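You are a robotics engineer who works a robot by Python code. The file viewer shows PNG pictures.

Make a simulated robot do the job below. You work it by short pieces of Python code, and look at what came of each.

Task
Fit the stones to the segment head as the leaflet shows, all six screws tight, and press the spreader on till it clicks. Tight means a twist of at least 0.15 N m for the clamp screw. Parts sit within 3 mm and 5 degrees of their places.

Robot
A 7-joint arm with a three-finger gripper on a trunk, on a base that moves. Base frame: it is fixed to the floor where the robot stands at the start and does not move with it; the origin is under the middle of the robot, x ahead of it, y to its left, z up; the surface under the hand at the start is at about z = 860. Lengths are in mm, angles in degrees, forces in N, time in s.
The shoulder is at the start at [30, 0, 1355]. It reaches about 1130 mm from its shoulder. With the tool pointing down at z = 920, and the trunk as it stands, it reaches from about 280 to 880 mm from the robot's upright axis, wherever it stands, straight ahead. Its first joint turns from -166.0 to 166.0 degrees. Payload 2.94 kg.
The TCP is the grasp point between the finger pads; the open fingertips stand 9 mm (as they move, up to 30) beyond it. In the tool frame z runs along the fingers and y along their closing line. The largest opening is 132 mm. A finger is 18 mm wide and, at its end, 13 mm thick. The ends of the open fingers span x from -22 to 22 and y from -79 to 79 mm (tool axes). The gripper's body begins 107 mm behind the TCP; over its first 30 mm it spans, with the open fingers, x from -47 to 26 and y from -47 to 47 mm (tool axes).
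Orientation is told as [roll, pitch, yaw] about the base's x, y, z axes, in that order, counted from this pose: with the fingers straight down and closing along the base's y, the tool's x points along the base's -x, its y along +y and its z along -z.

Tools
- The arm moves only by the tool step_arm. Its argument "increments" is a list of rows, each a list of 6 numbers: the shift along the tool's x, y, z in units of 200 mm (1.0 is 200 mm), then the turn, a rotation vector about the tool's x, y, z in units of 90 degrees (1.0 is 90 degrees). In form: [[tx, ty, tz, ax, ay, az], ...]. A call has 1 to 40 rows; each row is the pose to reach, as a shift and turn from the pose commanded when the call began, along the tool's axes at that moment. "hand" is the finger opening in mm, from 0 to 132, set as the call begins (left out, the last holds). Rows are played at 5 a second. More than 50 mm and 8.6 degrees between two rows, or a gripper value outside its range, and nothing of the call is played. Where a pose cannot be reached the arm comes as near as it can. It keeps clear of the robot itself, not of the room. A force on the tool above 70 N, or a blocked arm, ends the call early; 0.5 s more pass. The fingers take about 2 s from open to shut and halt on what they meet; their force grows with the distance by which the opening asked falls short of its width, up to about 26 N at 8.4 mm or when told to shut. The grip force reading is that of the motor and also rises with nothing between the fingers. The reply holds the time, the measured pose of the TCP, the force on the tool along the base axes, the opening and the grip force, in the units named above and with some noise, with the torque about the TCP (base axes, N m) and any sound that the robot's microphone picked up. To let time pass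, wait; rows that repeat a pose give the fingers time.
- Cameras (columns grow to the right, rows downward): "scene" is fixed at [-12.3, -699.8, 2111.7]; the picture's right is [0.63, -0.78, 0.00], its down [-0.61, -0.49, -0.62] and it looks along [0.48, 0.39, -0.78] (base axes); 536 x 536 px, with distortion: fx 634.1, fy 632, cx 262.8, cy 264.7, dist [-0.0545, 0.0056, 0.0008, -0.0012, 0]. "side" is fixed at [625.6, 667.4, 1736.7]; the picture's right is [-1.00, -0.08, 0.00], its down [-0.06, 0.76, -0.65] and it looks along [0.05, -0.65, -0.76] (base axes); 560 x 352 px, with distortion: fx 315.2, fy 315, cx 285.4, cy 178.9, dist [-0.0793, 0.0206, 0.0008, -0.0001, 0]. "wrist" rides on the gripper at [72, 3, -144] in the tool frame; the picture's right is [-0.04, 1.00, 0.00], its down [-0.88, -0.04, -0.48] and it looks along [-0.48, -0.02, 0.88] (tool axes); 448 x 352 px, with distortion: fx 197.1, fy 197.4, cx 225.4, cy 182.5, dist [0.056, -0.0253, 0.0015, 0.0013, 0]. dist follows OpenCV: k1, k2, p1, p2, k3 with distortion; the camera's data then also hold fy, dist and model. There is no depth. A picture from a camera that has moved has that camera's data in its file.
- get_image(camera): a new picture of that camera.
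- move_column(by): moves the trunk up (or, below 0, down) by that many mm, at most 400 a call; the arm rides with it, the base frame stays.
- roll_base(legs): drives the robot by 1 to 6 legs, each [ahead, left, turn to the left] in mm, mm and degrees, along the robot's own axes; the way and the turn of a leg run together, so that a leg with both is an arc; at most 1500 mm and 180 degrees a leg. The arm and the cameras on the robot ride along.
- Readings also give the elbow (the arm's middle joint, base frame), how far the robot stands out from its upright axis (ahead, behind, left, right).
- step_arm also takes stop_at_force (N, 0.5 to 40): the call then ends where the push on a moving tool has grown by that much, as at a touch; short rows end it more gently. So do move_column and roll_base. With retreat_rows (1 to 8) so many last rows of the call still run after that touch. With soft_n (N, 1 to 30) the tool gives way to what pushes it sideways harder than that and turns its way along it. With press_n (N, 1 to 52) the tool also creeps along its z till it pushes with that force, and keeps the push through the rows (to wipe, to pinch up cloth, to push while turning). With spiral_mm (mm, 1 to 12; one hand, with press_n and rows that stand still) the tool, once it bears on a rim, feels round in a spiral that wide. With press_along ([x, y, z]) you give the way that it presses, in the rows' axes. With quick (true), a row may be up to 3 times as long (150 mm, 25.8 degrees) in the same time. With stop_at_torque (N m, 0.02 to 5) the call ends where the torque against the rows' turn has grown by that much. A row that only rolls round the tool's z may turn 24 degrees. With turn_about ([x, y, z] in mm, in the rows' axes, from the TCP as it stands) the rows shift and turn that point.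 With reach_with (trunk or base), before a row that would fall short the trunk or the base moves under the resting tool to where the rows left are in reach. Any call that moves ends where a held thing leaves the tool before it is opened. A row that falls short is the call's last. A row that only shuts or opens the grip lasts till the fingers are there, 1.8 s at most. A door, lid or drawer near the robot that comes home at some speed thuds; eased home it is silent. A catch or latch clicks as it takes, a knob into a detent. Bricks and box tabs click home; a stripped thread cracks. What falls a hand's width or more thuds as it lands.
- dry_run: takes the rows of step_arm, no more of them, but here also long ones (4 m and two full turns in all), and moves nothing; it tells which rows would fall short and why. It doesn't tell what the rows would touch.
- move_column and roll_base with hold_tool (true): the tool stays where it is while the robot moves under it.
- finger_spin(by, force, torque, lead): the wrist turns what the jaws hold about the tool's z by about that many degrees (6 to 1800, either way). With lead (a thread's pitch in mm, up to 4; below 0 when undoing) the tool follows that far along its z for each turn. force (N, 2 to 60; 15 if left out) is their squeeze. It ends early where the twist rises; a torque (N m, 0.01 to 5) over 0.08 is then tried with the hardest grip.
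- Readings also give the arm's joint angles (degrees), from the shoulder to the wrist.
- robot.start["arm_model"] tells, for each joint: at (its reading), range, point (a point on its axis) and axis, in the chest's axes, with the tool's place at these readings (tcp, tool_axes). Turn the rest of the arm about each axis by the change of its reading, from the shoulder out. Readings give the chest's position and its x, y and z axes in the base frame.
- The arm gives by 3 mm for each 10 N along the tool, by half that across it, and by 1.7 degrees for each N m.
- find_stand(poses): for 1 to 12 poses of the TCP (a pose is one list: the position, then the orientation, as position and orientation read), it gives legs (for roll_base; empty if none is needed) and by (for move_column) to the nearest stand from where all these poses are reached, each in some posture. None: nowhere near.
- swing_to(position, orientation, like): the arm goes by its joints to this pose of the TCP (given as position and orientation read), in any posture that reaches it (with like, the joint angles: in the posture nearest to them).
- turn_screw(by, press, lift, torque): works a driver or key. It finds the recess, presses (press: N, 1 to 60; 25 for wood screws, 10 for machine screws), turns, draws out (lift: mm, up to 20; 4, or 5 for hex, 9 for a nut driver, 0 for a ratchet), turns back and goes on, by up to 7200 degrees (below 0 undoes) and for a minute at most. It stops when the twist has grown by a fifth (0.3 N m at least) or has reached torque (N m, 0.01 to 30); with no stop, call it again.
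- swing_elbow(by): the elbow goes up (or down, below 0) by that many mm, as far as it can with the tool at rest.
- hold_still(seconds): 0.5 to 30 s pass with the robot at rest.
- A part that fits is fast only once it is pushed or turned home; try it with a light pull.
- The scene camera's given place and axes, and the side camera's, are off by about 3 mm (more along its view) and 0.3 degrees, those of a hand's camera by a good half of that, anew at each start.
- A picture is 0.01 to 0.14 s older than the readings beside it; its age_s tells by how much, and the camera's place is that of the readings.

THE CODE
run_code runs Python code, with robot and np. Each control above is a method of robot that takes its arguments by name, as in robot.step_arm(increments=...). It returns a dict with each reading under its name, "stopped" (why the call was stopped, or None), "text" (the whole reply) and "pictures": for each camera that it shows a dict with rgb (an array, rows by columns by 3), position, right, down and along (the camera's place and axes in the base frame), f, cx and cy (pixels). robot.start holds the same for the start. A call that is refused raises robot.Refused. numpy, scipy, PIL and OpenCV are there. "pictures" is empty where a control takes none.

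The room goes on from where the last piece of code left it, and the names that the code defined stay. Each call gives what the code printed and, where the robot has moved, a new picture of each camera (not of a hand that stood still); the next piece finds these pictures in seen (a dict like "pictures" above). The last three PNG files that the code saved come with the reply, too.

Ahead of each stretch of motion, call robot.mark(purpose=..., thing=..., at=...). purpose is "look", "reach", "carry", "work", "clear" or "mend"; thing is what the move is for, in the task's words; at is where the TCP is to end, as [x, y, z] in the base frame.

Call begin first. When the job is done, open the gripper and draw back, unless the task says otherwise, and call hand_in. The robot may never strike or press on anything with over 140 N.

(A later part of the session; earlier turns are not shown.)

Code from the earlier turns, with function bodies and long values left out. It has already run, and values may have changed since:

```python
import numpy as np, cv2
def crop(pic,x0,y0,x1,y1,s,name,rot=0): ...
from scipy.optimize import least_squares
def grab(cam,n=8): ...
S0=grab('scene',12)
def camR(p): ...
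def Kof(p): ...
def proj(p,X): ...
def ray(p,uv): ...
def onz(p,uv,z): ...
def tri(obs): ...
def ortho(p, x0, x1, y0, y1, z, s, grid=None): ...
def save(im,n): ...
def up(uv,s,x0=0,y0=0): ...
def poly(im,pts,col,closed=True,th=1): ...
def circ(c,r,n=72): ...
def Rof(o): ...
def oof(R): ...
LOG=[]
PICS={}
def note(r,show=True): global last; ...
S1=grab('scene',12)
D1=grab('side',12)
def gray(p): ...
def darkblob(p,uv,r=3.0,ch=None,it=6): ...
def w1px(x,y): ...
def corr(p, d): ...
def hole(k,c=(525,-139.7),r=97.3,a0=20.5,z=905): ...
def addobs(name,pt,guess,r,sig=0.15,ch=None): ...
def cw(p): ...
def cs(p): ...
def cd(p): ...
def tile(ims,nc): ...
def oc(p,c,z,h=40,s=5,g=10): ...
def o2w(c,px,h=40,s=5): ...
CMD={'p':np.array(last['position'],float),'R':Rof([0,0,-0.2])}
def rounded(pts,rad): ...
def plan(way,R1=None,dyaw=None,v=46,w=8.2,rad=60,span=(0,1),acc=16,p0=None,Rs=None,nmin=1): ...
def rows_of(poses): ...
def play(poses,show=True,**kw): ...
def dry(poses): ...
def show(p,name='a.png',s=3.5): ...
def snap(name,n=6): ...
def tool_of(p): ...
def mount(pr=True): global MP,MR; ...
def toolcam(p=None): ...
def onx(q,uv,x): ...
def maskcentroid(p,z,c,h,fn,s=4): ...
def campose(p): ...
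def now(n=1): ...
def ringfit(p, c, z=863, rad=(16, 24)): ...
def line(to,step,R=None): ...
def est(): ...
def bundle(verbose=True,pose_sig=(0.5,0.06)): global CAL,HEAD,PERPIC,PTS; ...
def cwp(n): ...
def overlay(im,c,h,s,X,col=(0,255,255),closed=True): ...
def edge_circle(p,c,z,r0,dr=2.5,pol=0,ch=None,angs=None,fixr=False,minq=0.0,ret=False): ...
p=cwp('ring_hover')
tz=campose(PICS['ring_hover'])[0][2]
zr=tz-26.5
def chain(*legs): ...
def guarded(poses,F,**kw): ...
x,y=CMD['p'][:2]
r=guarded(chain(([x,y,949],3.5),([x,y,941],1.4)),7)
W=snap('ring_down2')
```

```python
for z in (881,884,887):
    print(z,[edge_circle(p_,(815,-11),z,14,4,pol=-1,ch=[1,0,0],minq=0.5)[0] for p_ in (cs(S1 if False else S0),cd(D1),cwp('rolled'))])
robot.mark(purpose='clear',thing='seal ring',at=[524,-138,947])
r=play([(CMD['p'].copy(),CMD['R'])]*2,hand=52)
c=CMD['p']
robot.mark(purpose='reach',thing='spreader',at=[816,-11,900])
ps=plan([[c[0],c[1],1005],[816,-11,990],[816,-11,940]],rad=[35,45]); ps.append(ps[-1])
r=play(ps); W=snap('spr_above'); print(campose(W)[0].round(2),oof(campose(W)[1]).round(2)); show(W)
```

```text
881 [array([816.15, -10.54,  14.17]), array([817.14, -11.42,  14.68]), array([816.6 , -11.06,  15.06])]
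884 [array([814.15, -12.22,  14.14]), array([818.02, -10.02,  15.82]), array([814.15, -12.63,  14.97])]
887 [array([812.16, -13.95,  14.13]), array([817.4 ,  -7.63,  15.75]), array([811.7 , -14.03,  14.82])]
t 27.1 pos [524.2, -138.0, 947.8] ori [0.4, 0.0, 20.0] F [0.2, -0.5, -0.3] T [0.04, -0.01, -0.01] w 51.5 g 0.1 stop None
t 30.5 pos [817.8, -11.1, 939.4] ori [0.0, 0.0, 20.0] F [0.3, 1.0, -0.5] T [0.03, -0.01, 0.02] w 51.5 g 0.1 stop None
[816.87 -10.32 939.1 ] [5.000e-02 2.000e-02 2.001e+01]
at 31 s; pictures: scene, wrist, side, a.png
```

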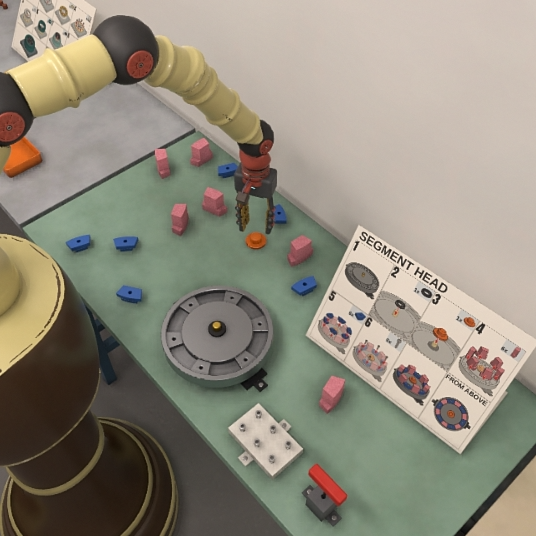

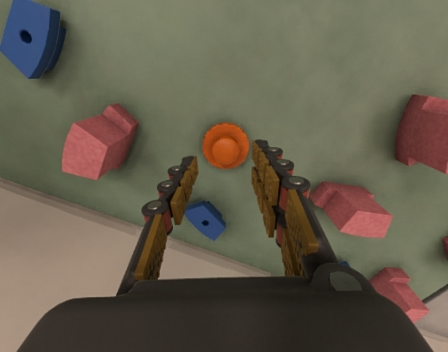

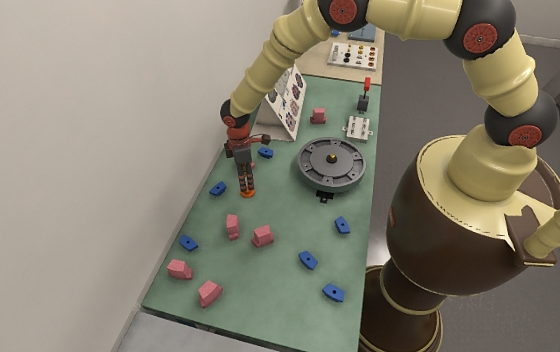

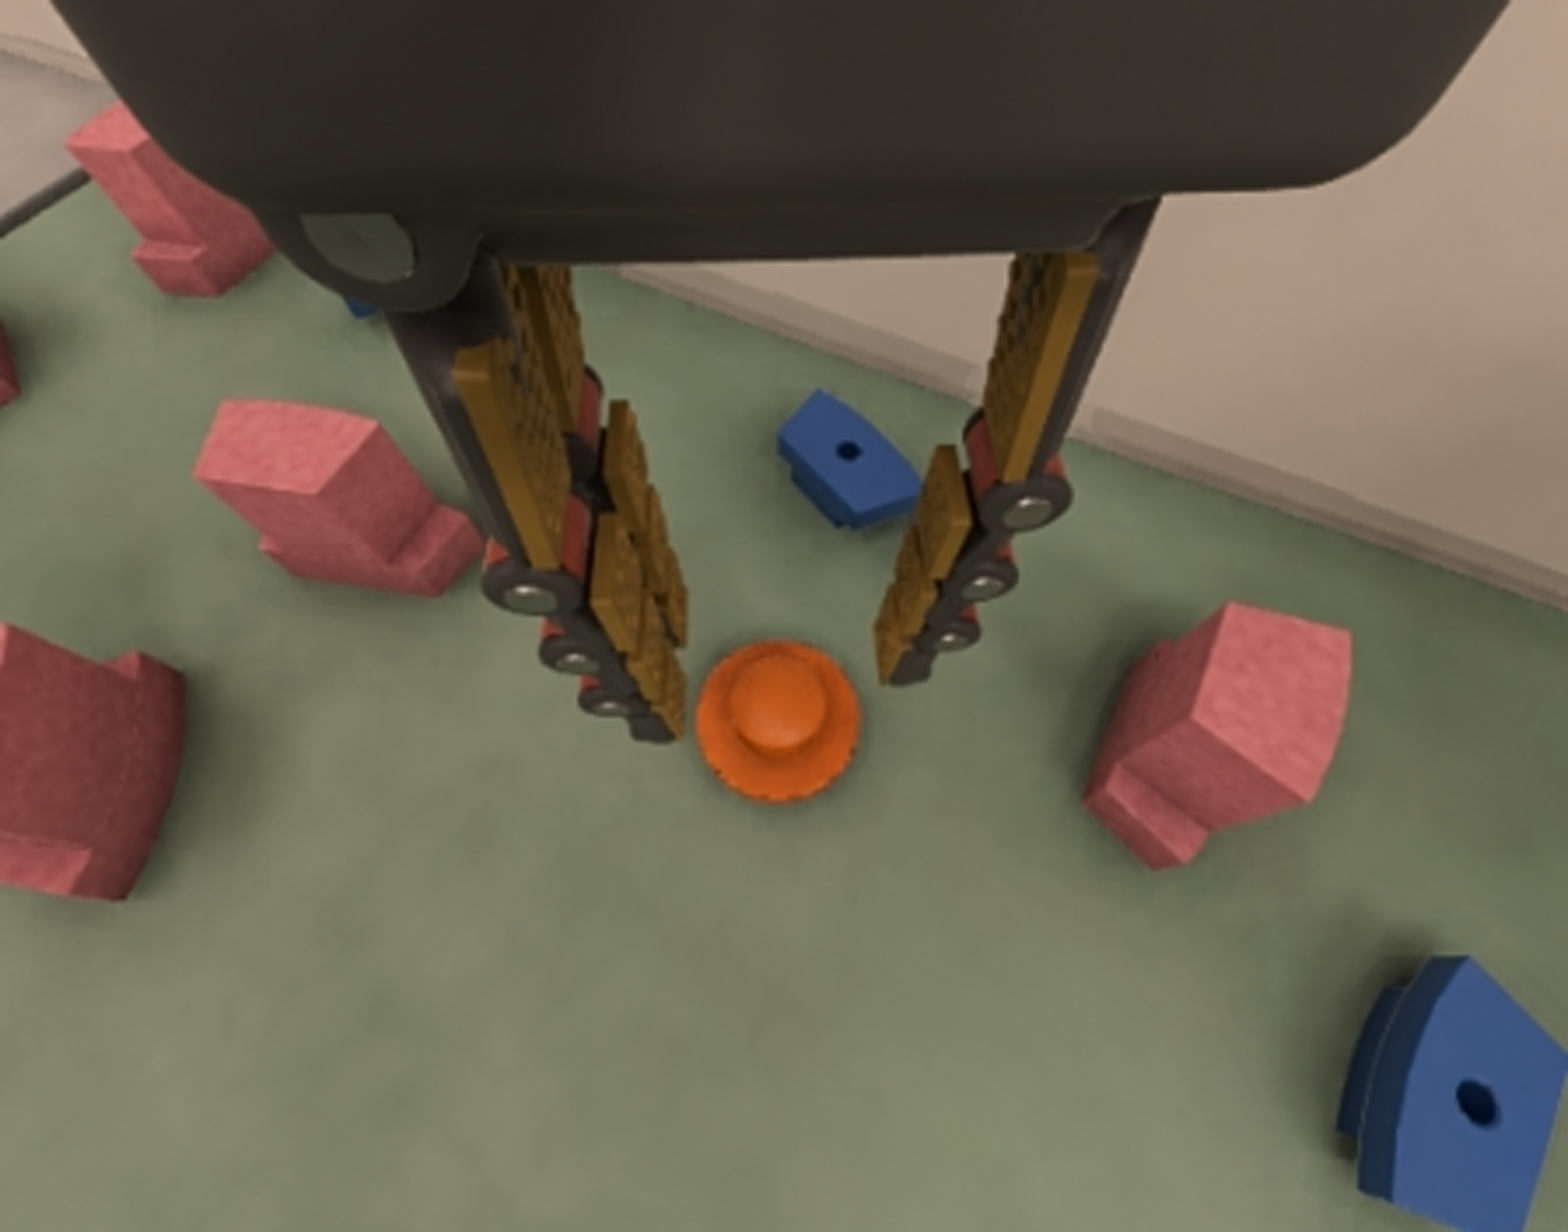

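```python
addobs('spr_above','C1',w1px(849,450),4.5,0.25,ch=2); addobs('spr_above','C0',w1px(1478,1102),9,0.4,ch=2)
bundle(['spr_above'])
p=cwp('spr_above')
for z in (859,862,865): print(z,edge_circle(p,(816,-11),z,28,3,pol=-1,ch=[1,-1,0],minq=0.5))
c,_,_=edge_circle(cw(W),(816,-11),862,28,3,pol=-1,ch=[1,-1,0],minq=0.5)
d=c[:2]-campose(W)[0][:2]; print('offset',d)
save(oc(p,c,881,35,10),'a.png')
x,y=CMD['p'][:2]+d
r=play(plan([[x,y,925],[x,y,902]],rad=8,v=16,acc=8),hand=44)
r=guarded(chain(([x,y,890],1.5)),2.5)
W=snap('spr_low'); print(campose(W)[0].round(2)); show(W,'b.png')
```

```text
cost 19.1 n 175
{'w': [1.17, -0.13, -4.22, -0.05, 0.17, -0.07], 's': [2.29, -2.14, 3.46, 0.06, 0.14, 0.27], 'd': [-0.93, 2.54, -0.7, 0.06, 0.07, 0.12]}
sd w [1.03 0.93 1.07 0.08 0.07 0.09]
head [ 522.64 -138.2    96.96   20.56  910.71] sd [0.92 0.92 0.18 0.1  1.11] zc 880.2
spr_above [('C1', [0.05, 0.05]), ('C0', [-0.04, 0.18])] [ 0.07  0.55  0.14 -0.03  0.01 -0.02]
859 (array([817.27,  -9.53,  28.01]), 72, 0.23)
862 (array([816.3 ,  -9.82,  27.67]), 72, 0.24)
865 (array([815.39, -10.16,  27.27]), 72, 0.22)
offset [-1.19569594  0.16597757]
t 32.0 pos [816.3, -10.3, 902.0] ori [0.0, 0.1, 20.0] F [-0.6, -0.8, 0.1] T [0.0, -0.01, -0.01] w 43.6 g 0.1 stop None
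t 33.3 pos [816.4, -10.8, 898.1] ori [0.0, 0.1, 20.0] F [-0.3, 0.0, -0.4] T [0.03, -0.01, 0.0] w 43.6 g 0.1 stop stopped in row 4: the force on the tool changed by as much as was asked; the commanded pose now lies on the row's line, as far along as the tool got
[817.51 -10.06 898.09]
at 33 s; pictures: scene, wrist, side, a.png, b.png
```

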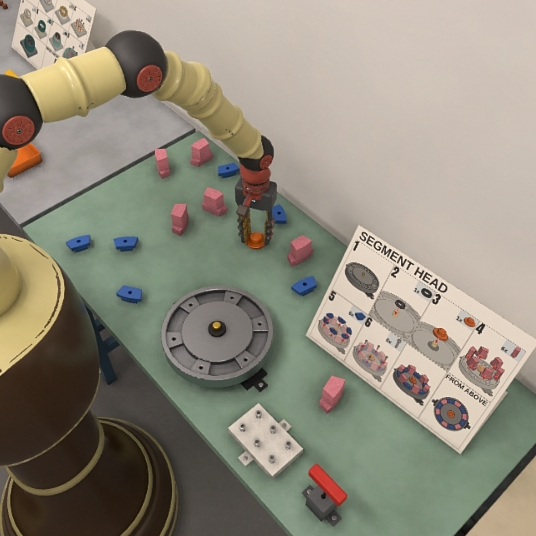

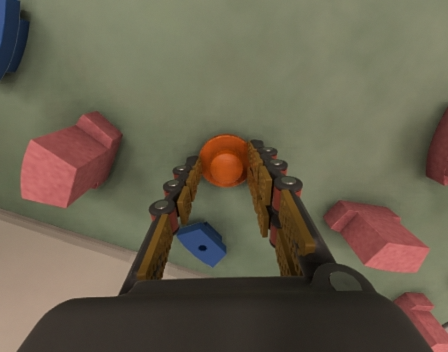

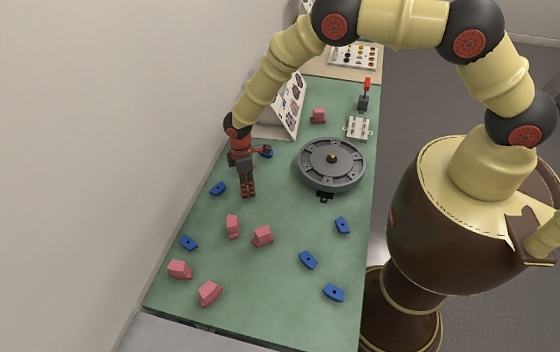

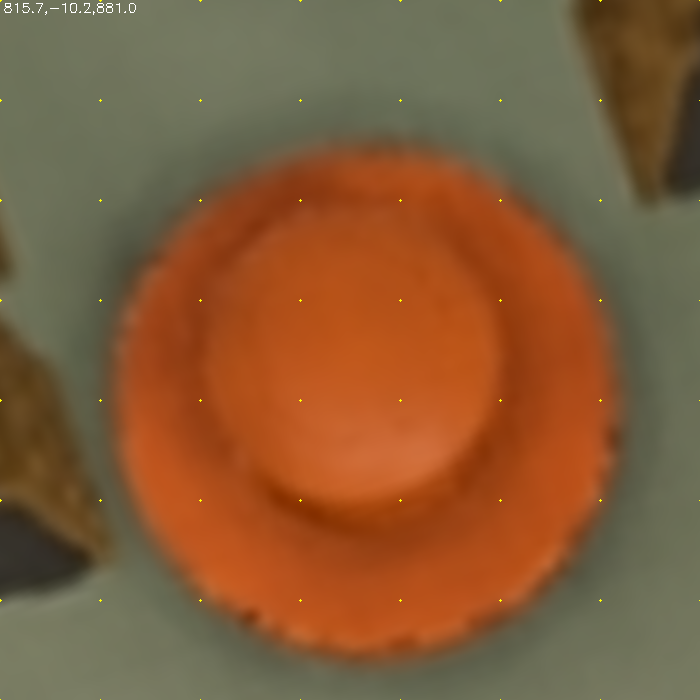

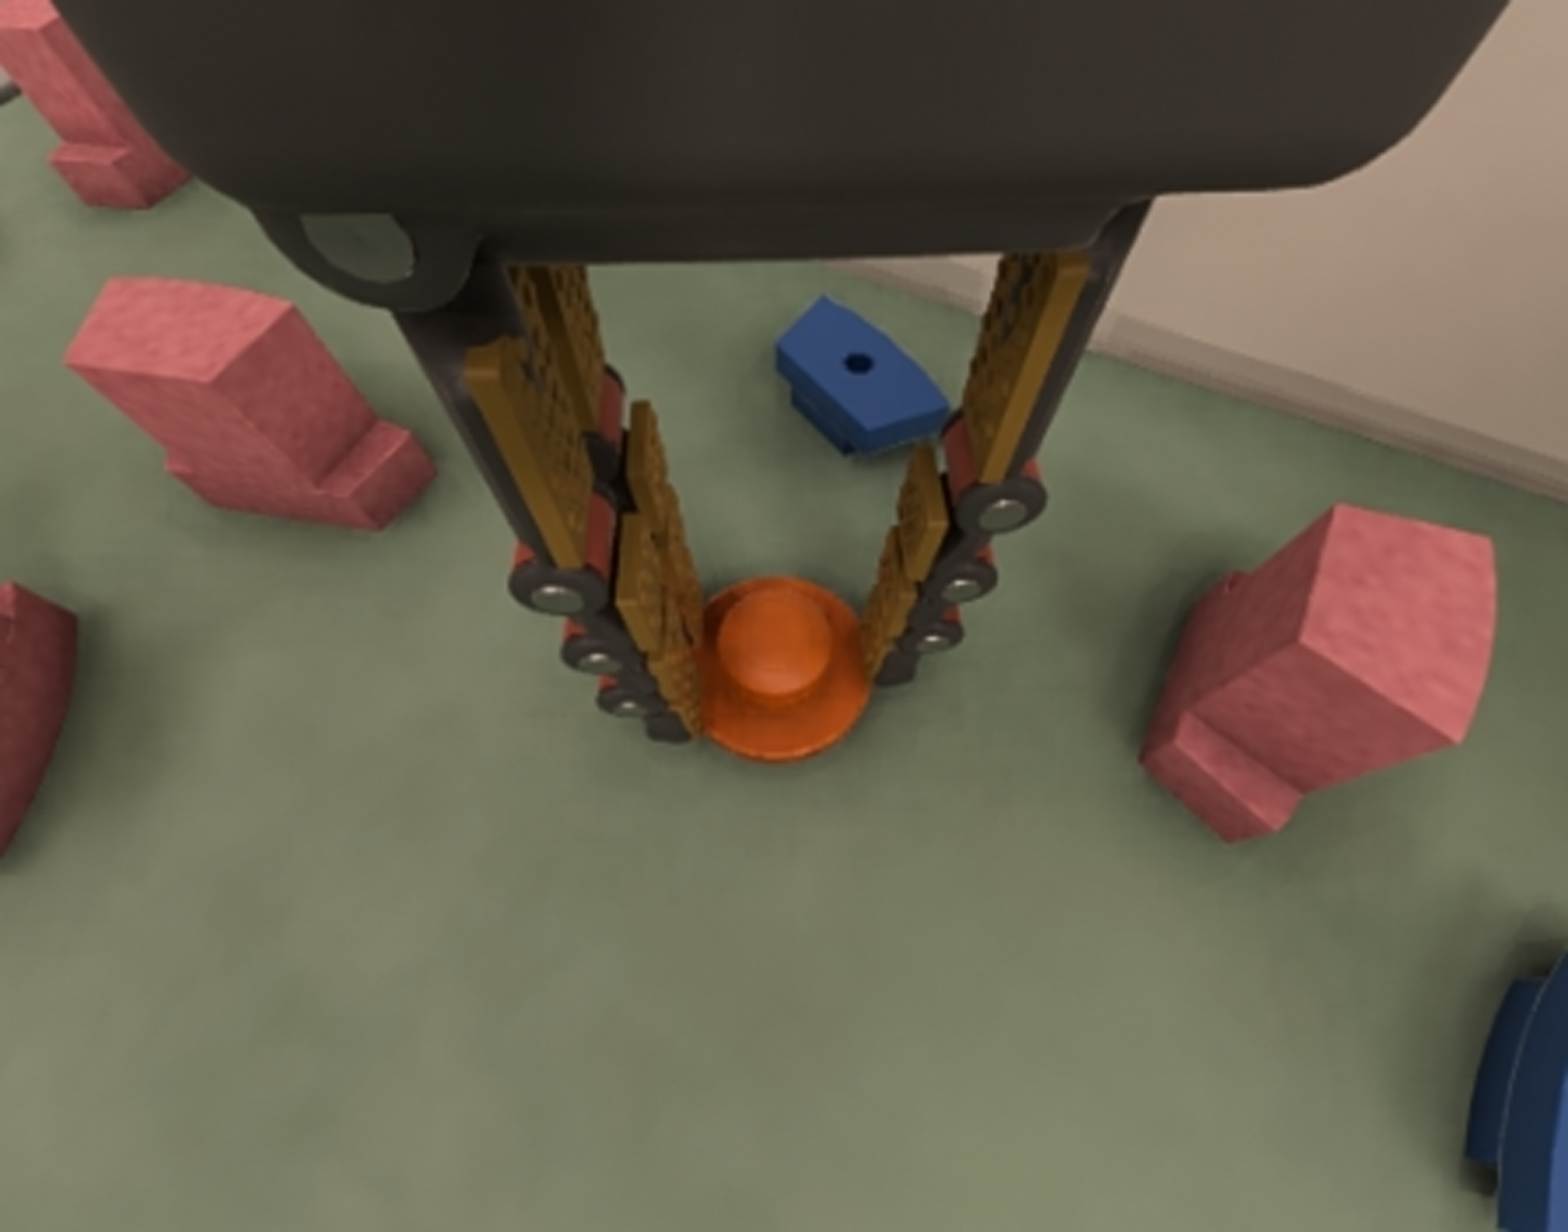

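```python
r=play([(CMD['p']+[-0.5,0,0.6],CMD['R'])]*4,hand=20)
W=snap('spr_grip'); zg=est()[2]; print(zg)
crop(W,185,125,265,205,10,'b.png',2)
if 26<r['gripper_width']<32:
    robot.mark(purpose='carry',thing='spreader',at=[524,-138.5,963])
    c=CMD['p']
    ps=plan([[c[0],c[1],990],[523.5,-138.6,1020],[523.5,-138.6,988]],rad=[45,30]); ps.append(ps[-1])
    r=play(ps); W=snap('spr_hover'); print(campose(W)[0].round(2),oof(campose(W)[1]).round(2)); show(W)
```

```text
t 34.9 pos [816.5, -10.7, 898.5] ori [0.1, 0.2, 20.0] F [0.2, -0.4, 0.2] T [-0.04, 0.02, -0.02] w 29.0 g 22.5 stop None
898.4660639012625
t 38.5 pos [524.8, -138.6, 990.2] ori [0.2, 0.1, 20.0] F [-1.0, -0.6, -0.2] T [-0.01, 0.01, -0.01] w 29.0 g 22.1 stop None
[ 526.38 -138.66  990.16] [ 0.18  0.05 19.98]
at 39 s; pictures: scene, wrist, side, b.png, a.png
```

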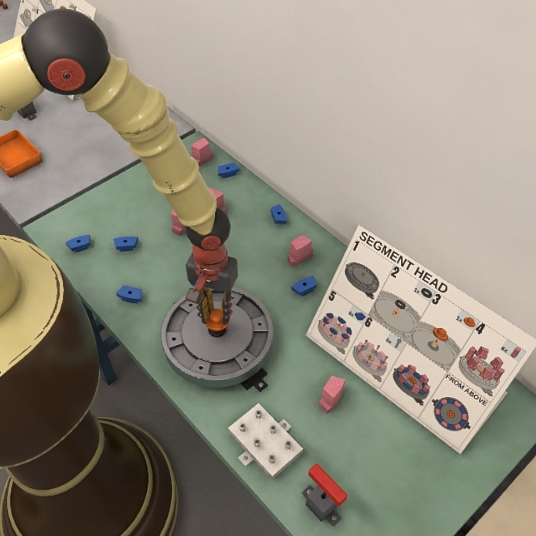

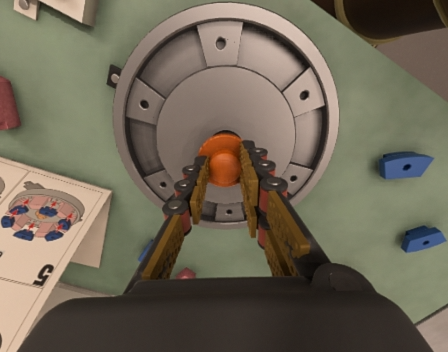

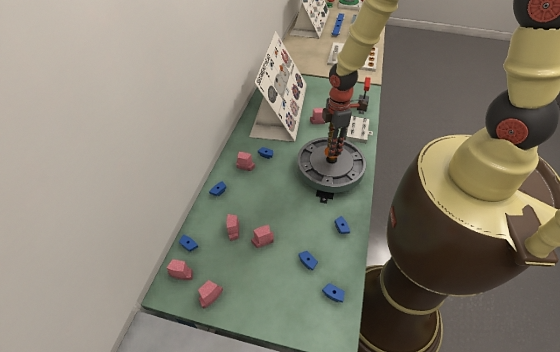

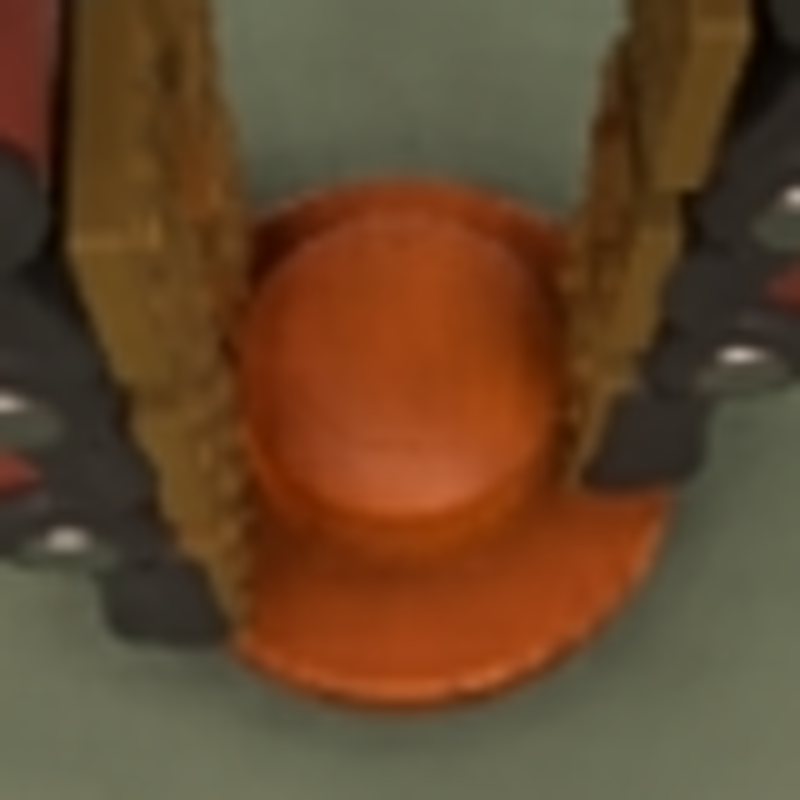

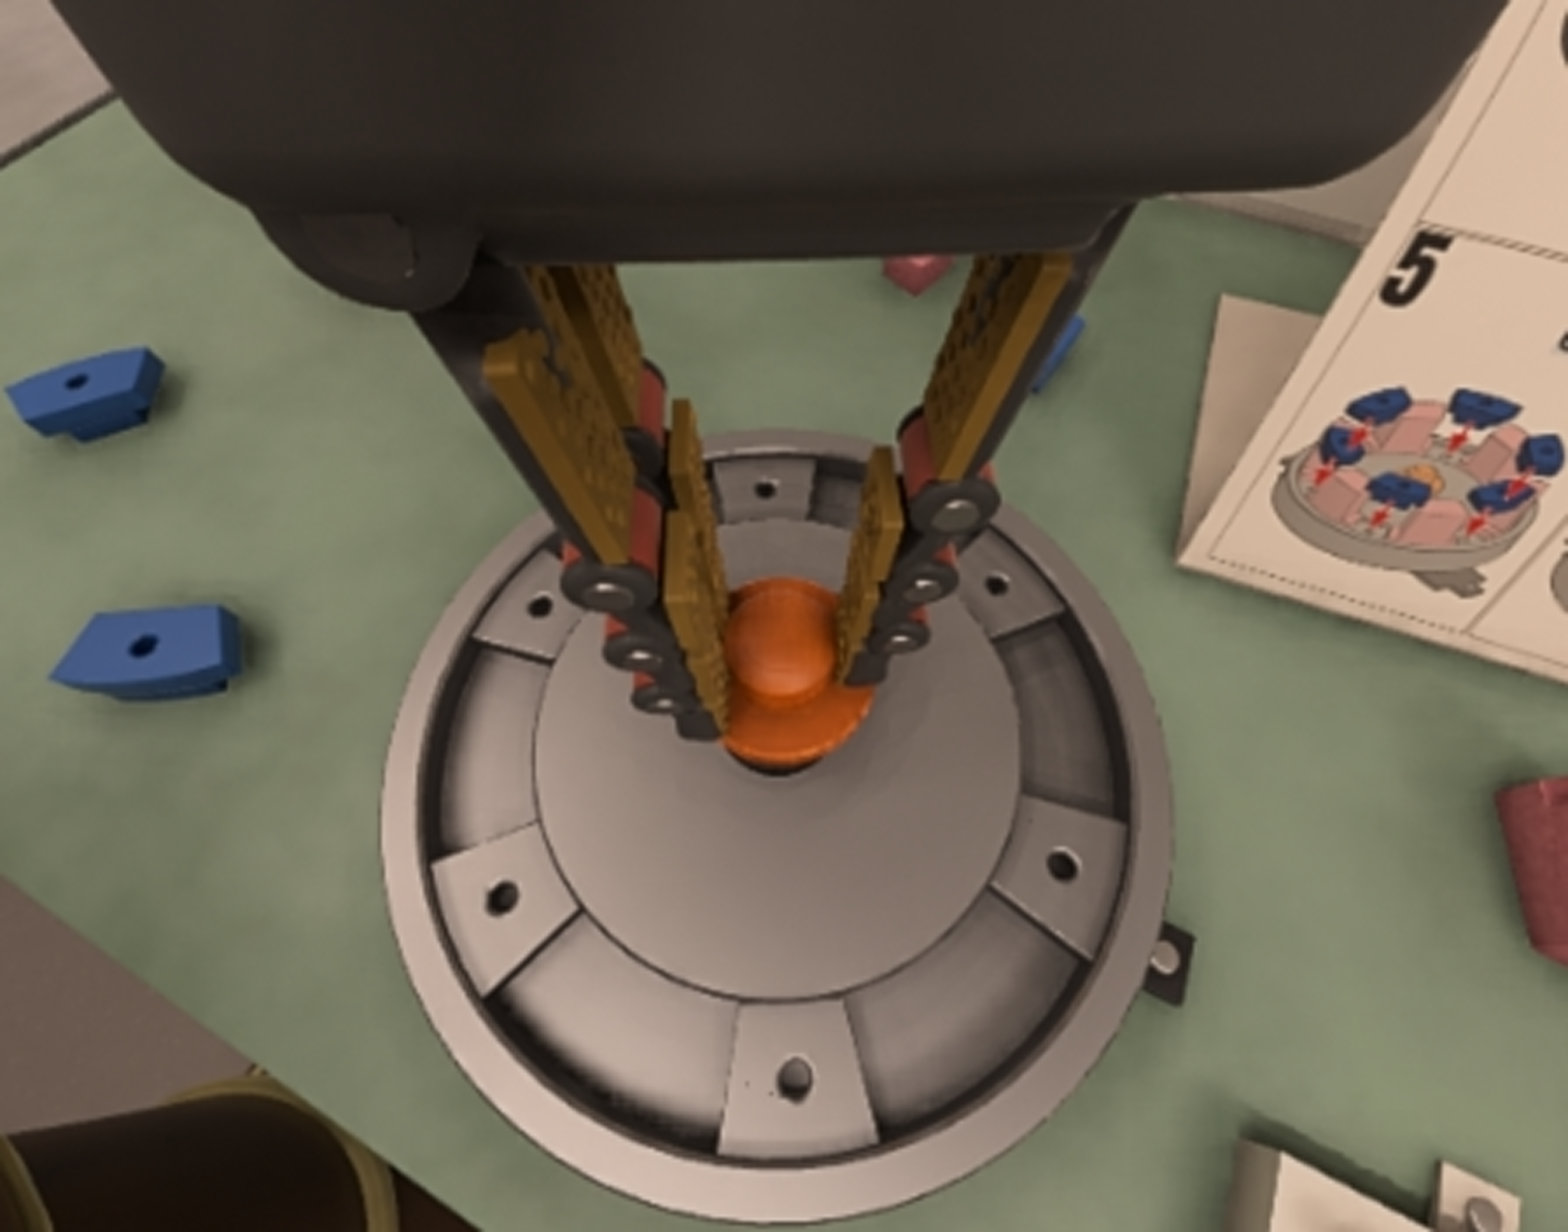

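```python
def head_center(p,z=915.3,angs=None):
    return edge_circle(p,(523.5,-138.5),z,125,3,pol=1,ch=[-1,1,0],angs=np.arange(0,360,2) if angs is None else angs,minq=0.45)
for n in ['start','rolled','ring_hover','ring_down','ring_down2','spr_hover']:
    print(n,head_center(cw(PICS[n])),campose(PICS[n])[0].round(2),PICS[n]['tcp'])
p=cw(W); t=campose(W)[0]
angs=np.r_[np.arange(160,270,3),np.arange(-5,45,3)]
print('flange',edge_circle(p,t,t[2]-36,27.7,2.5,pol=-1,ch=[1,-1,0],angs=angs,minq=0.3))
print('flange',edge_circle(p,t,t[2]-36,27.7,2.5,pol=-1,ch=[1,-1,0],angs=angs,minq=0.3,fixr=True))
save(tile([oc(p,t,t[2]-17.5,35,10),oc(p,t,t[2]-36,35,10)],2),'a.png')
```

```text
start (array([ 524.11, -138.71,  125.16]), 142, 0.46) [ 376.1  -375.89 1172.69] [ 374.  -375.4 1172.7]
rolled (array([ 523.55, -137.86,  124.92]), 156, 0.39) [ 529.95 -234.97 1173.01] [ 528.3 -235.7 1173.1]
ring_hover (array([ 523.06, -137.62,  124.66]), 117, 0.14) [ 525.41 -137.57  984.9 ] [ 526.  -137.3  984.5]
ring_down (array([ 523.37, -138.28,  124.87]), 112, 0.12) [ 523.54 -138.05  966.41] [ 523.  -138.2  966. ]
ring_down2 (array([ 524.19, -137.97,  125.08]), 102, 0.11) [ 524.52 -137.89  947.75] [ 523.6 -137.7  946.3]
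spr_hover (array([ 523.7 , -138.62,  124.97]), 120, 0.18) [ 526.38 -138.66  990.16] [ 524.8 -138.6  990.2]
flange (array([ 527.09, -138.18,   28.15]), 53, 0.21)
flange (array([ 526.74, -138.5 ,   27.7 ]), 54, 0.33)
at 39 s; pictures: a.png
```

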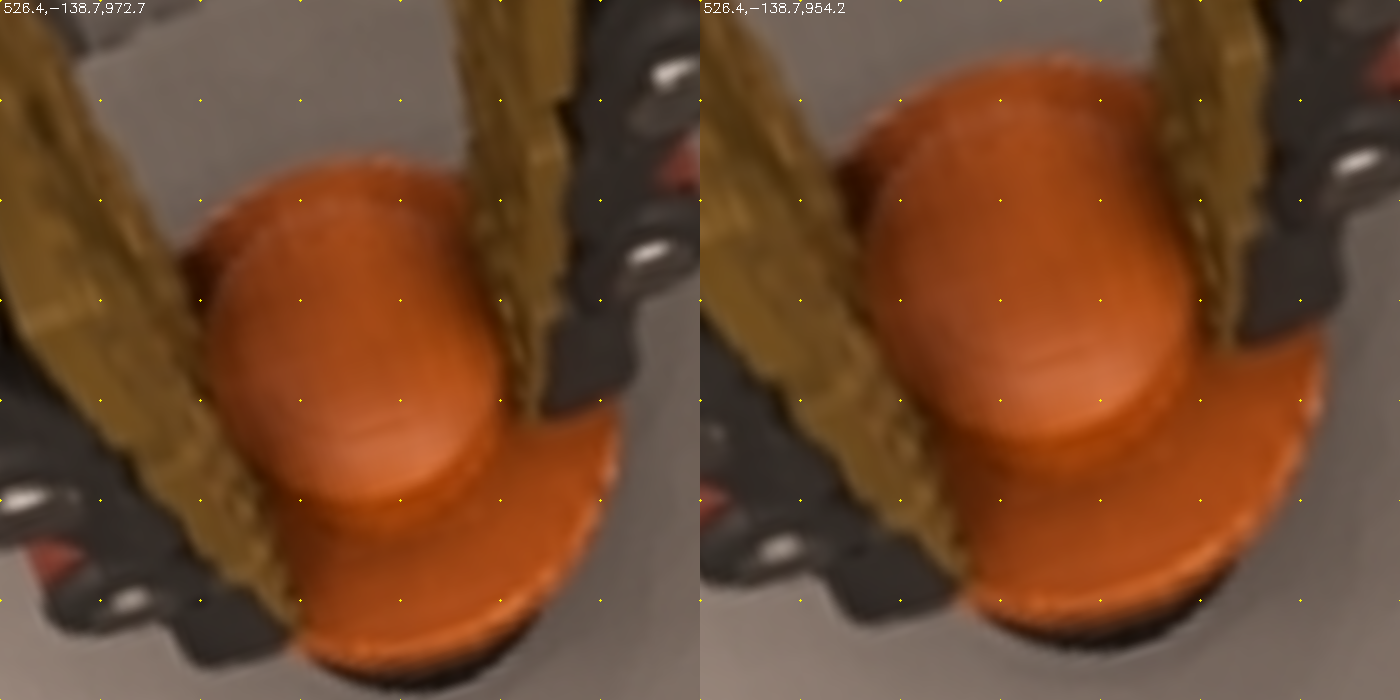

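```python
x,y=CMD['p'][:2]+[-3.0,0.1]
r=guarded(chain(([x,y,981],4),([x,y,958],2.2)),8)
print(r['text']); W=snap('spr_down'); print(campose(W)[0].round(2),oof(campose(W)[1]).round(2),head_center(cw(W)))
t=campose(W)[0]; print('flange',edge_circle(cw(W),t,t[2]-36,27.7,2.5,pol=-1,ch=[1,-1,0],angs=angs,minq=0.3))
```

```text
t 41.7 pos [522.3, -137.1, 963.2] ori [0.2, 0.2, 20.0] F [-1.1, -0.8, -0.4] T [-0.01, 0.06, 0.02] w 29.0 g 21.8 stop stopped in row 13: the force on the tool changed by as much as was asked; the commanded pose now lies on the row's line, as far along as the tool got
clock: 41.7
position: [522.3, -137.1, 963.2]
orientation: [0.2, 0.2, 20.0]
wrist_force: [-1.1, -0.8, -0.4]
torque: [-0.01, 0.06, 0.02]
gripper_width: 29.0
grasp_force: 21.8
joint angles: [39.4, 17.9, 47.6, 99.6, -0.1, 15.0, -59.5]
elbow: [406.2, -42.7, 1620.8]
joints allow a turn about the tool's z of: [230.0, -110.0]
trunk travel left (down, up): [-419.0, 121.0]
robot x, y, heading: [153.8, 139.0, -0.1]
stands out: [435.0, 295.0, 271.0, 341.0]
chest position: [158.0, 139.0, 1353.9]
chest axes: [[1.0, -0.0035, -0.0033], [0.0035, 1.0, 0.0015], [0.0033, -0.0015, 1.0]]
heard: snap
stopped in row 13: the force on the tool changed by as much as was asked; the commanded pose now lies on the row's line, as far along as the tool got
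[ 523.19 -138.23  963.34] [ 0.27  0.22 20.03] (array([ 522.94, -138.4 ,  124.73]), 112, 0.14)
flange (array([ 524.05, -137.97,   27.98]), 53, 0.15)
at 42 s; pictures: scene, wrist, side
```

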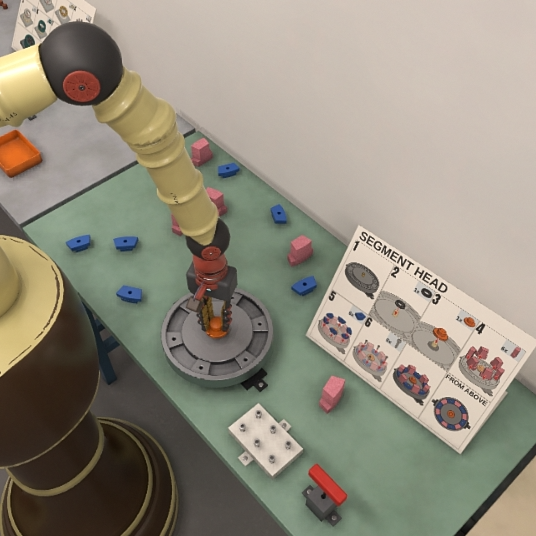

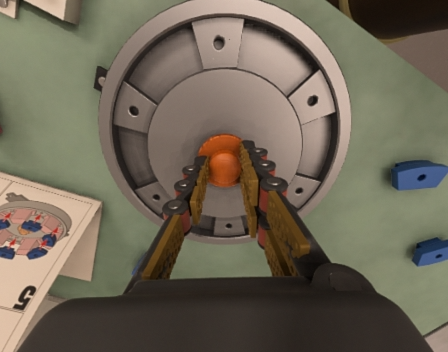

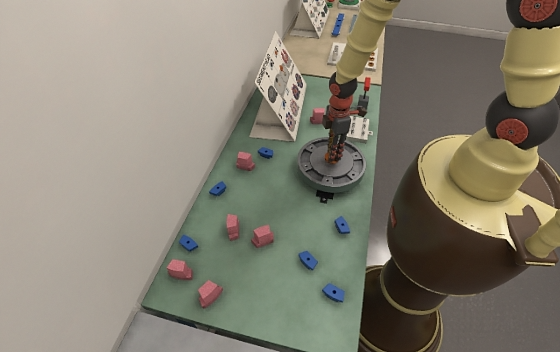

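```python
def note(r,show=True):
    global last
    last=r; LOG.append({k:v for k,v in r.items() if k!='pictures'})
    if show: print('t',r.get('clock'),'pos',r['position'],'ori',r['orientation'],'F',r['wrist_force'],'mF',r.get('mean force'),'T',r['torque'],'w',r['gripper_width'],'g',r['grasp_force'],'stop',(r['stopped'] or '')[:60],'HEARD:' if r.get('heard') else '',r.get('heard') or '')
    return r
robot.mark(purpose='work',thing='spreader',at=[523,-138,964])
c=CMD['p'].copy()
ps=chain((c+[0,0,1.8],0.9)); ps+=[ps[-1]]*2
r=play(ps); print(now()[0].round(2))
```

```text
t 42.6 pos [522.2, -137.1, 963.2] ori [0.1, 0.2, 20.0] F [1.0, -0.9, -5.1] mF [-0.45, -1.73, -4.05] T [-0.1, -0.02, 0.01] w 29.0 g 22.7 stop   
[ 523.13 -138.16  963.39]
at 43 s; pictures: scene, wrist, side
```

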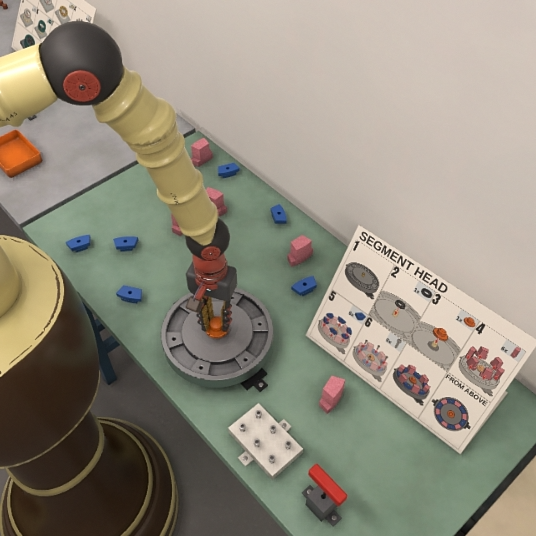

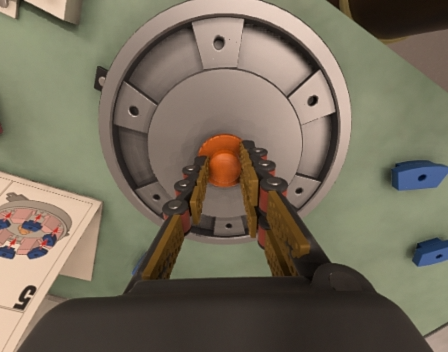

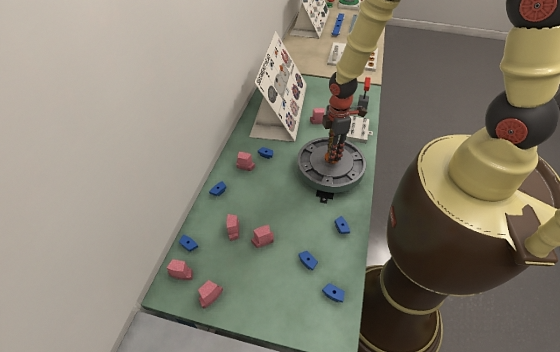

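```python
ZT=859.0
save(tile([oc(cwp(n),c,z,45,5.5) for n,c in [('spr_low',(846,-136)),('spr_above',(846,-136)),('spr_low',(833,149))] for z in (919,877,859)],3),'a.png')
save(tile([oc(cwp(n),c,z,45,5.5) for n,c in [('spr_above',(773.5,-199.5)),('ring_low',(968,215)),('spr_hover',(488,113))] for z in (880,872,859)],3),'b.png')
```

```text
at 43 s; pictures: a.png, b.png
```

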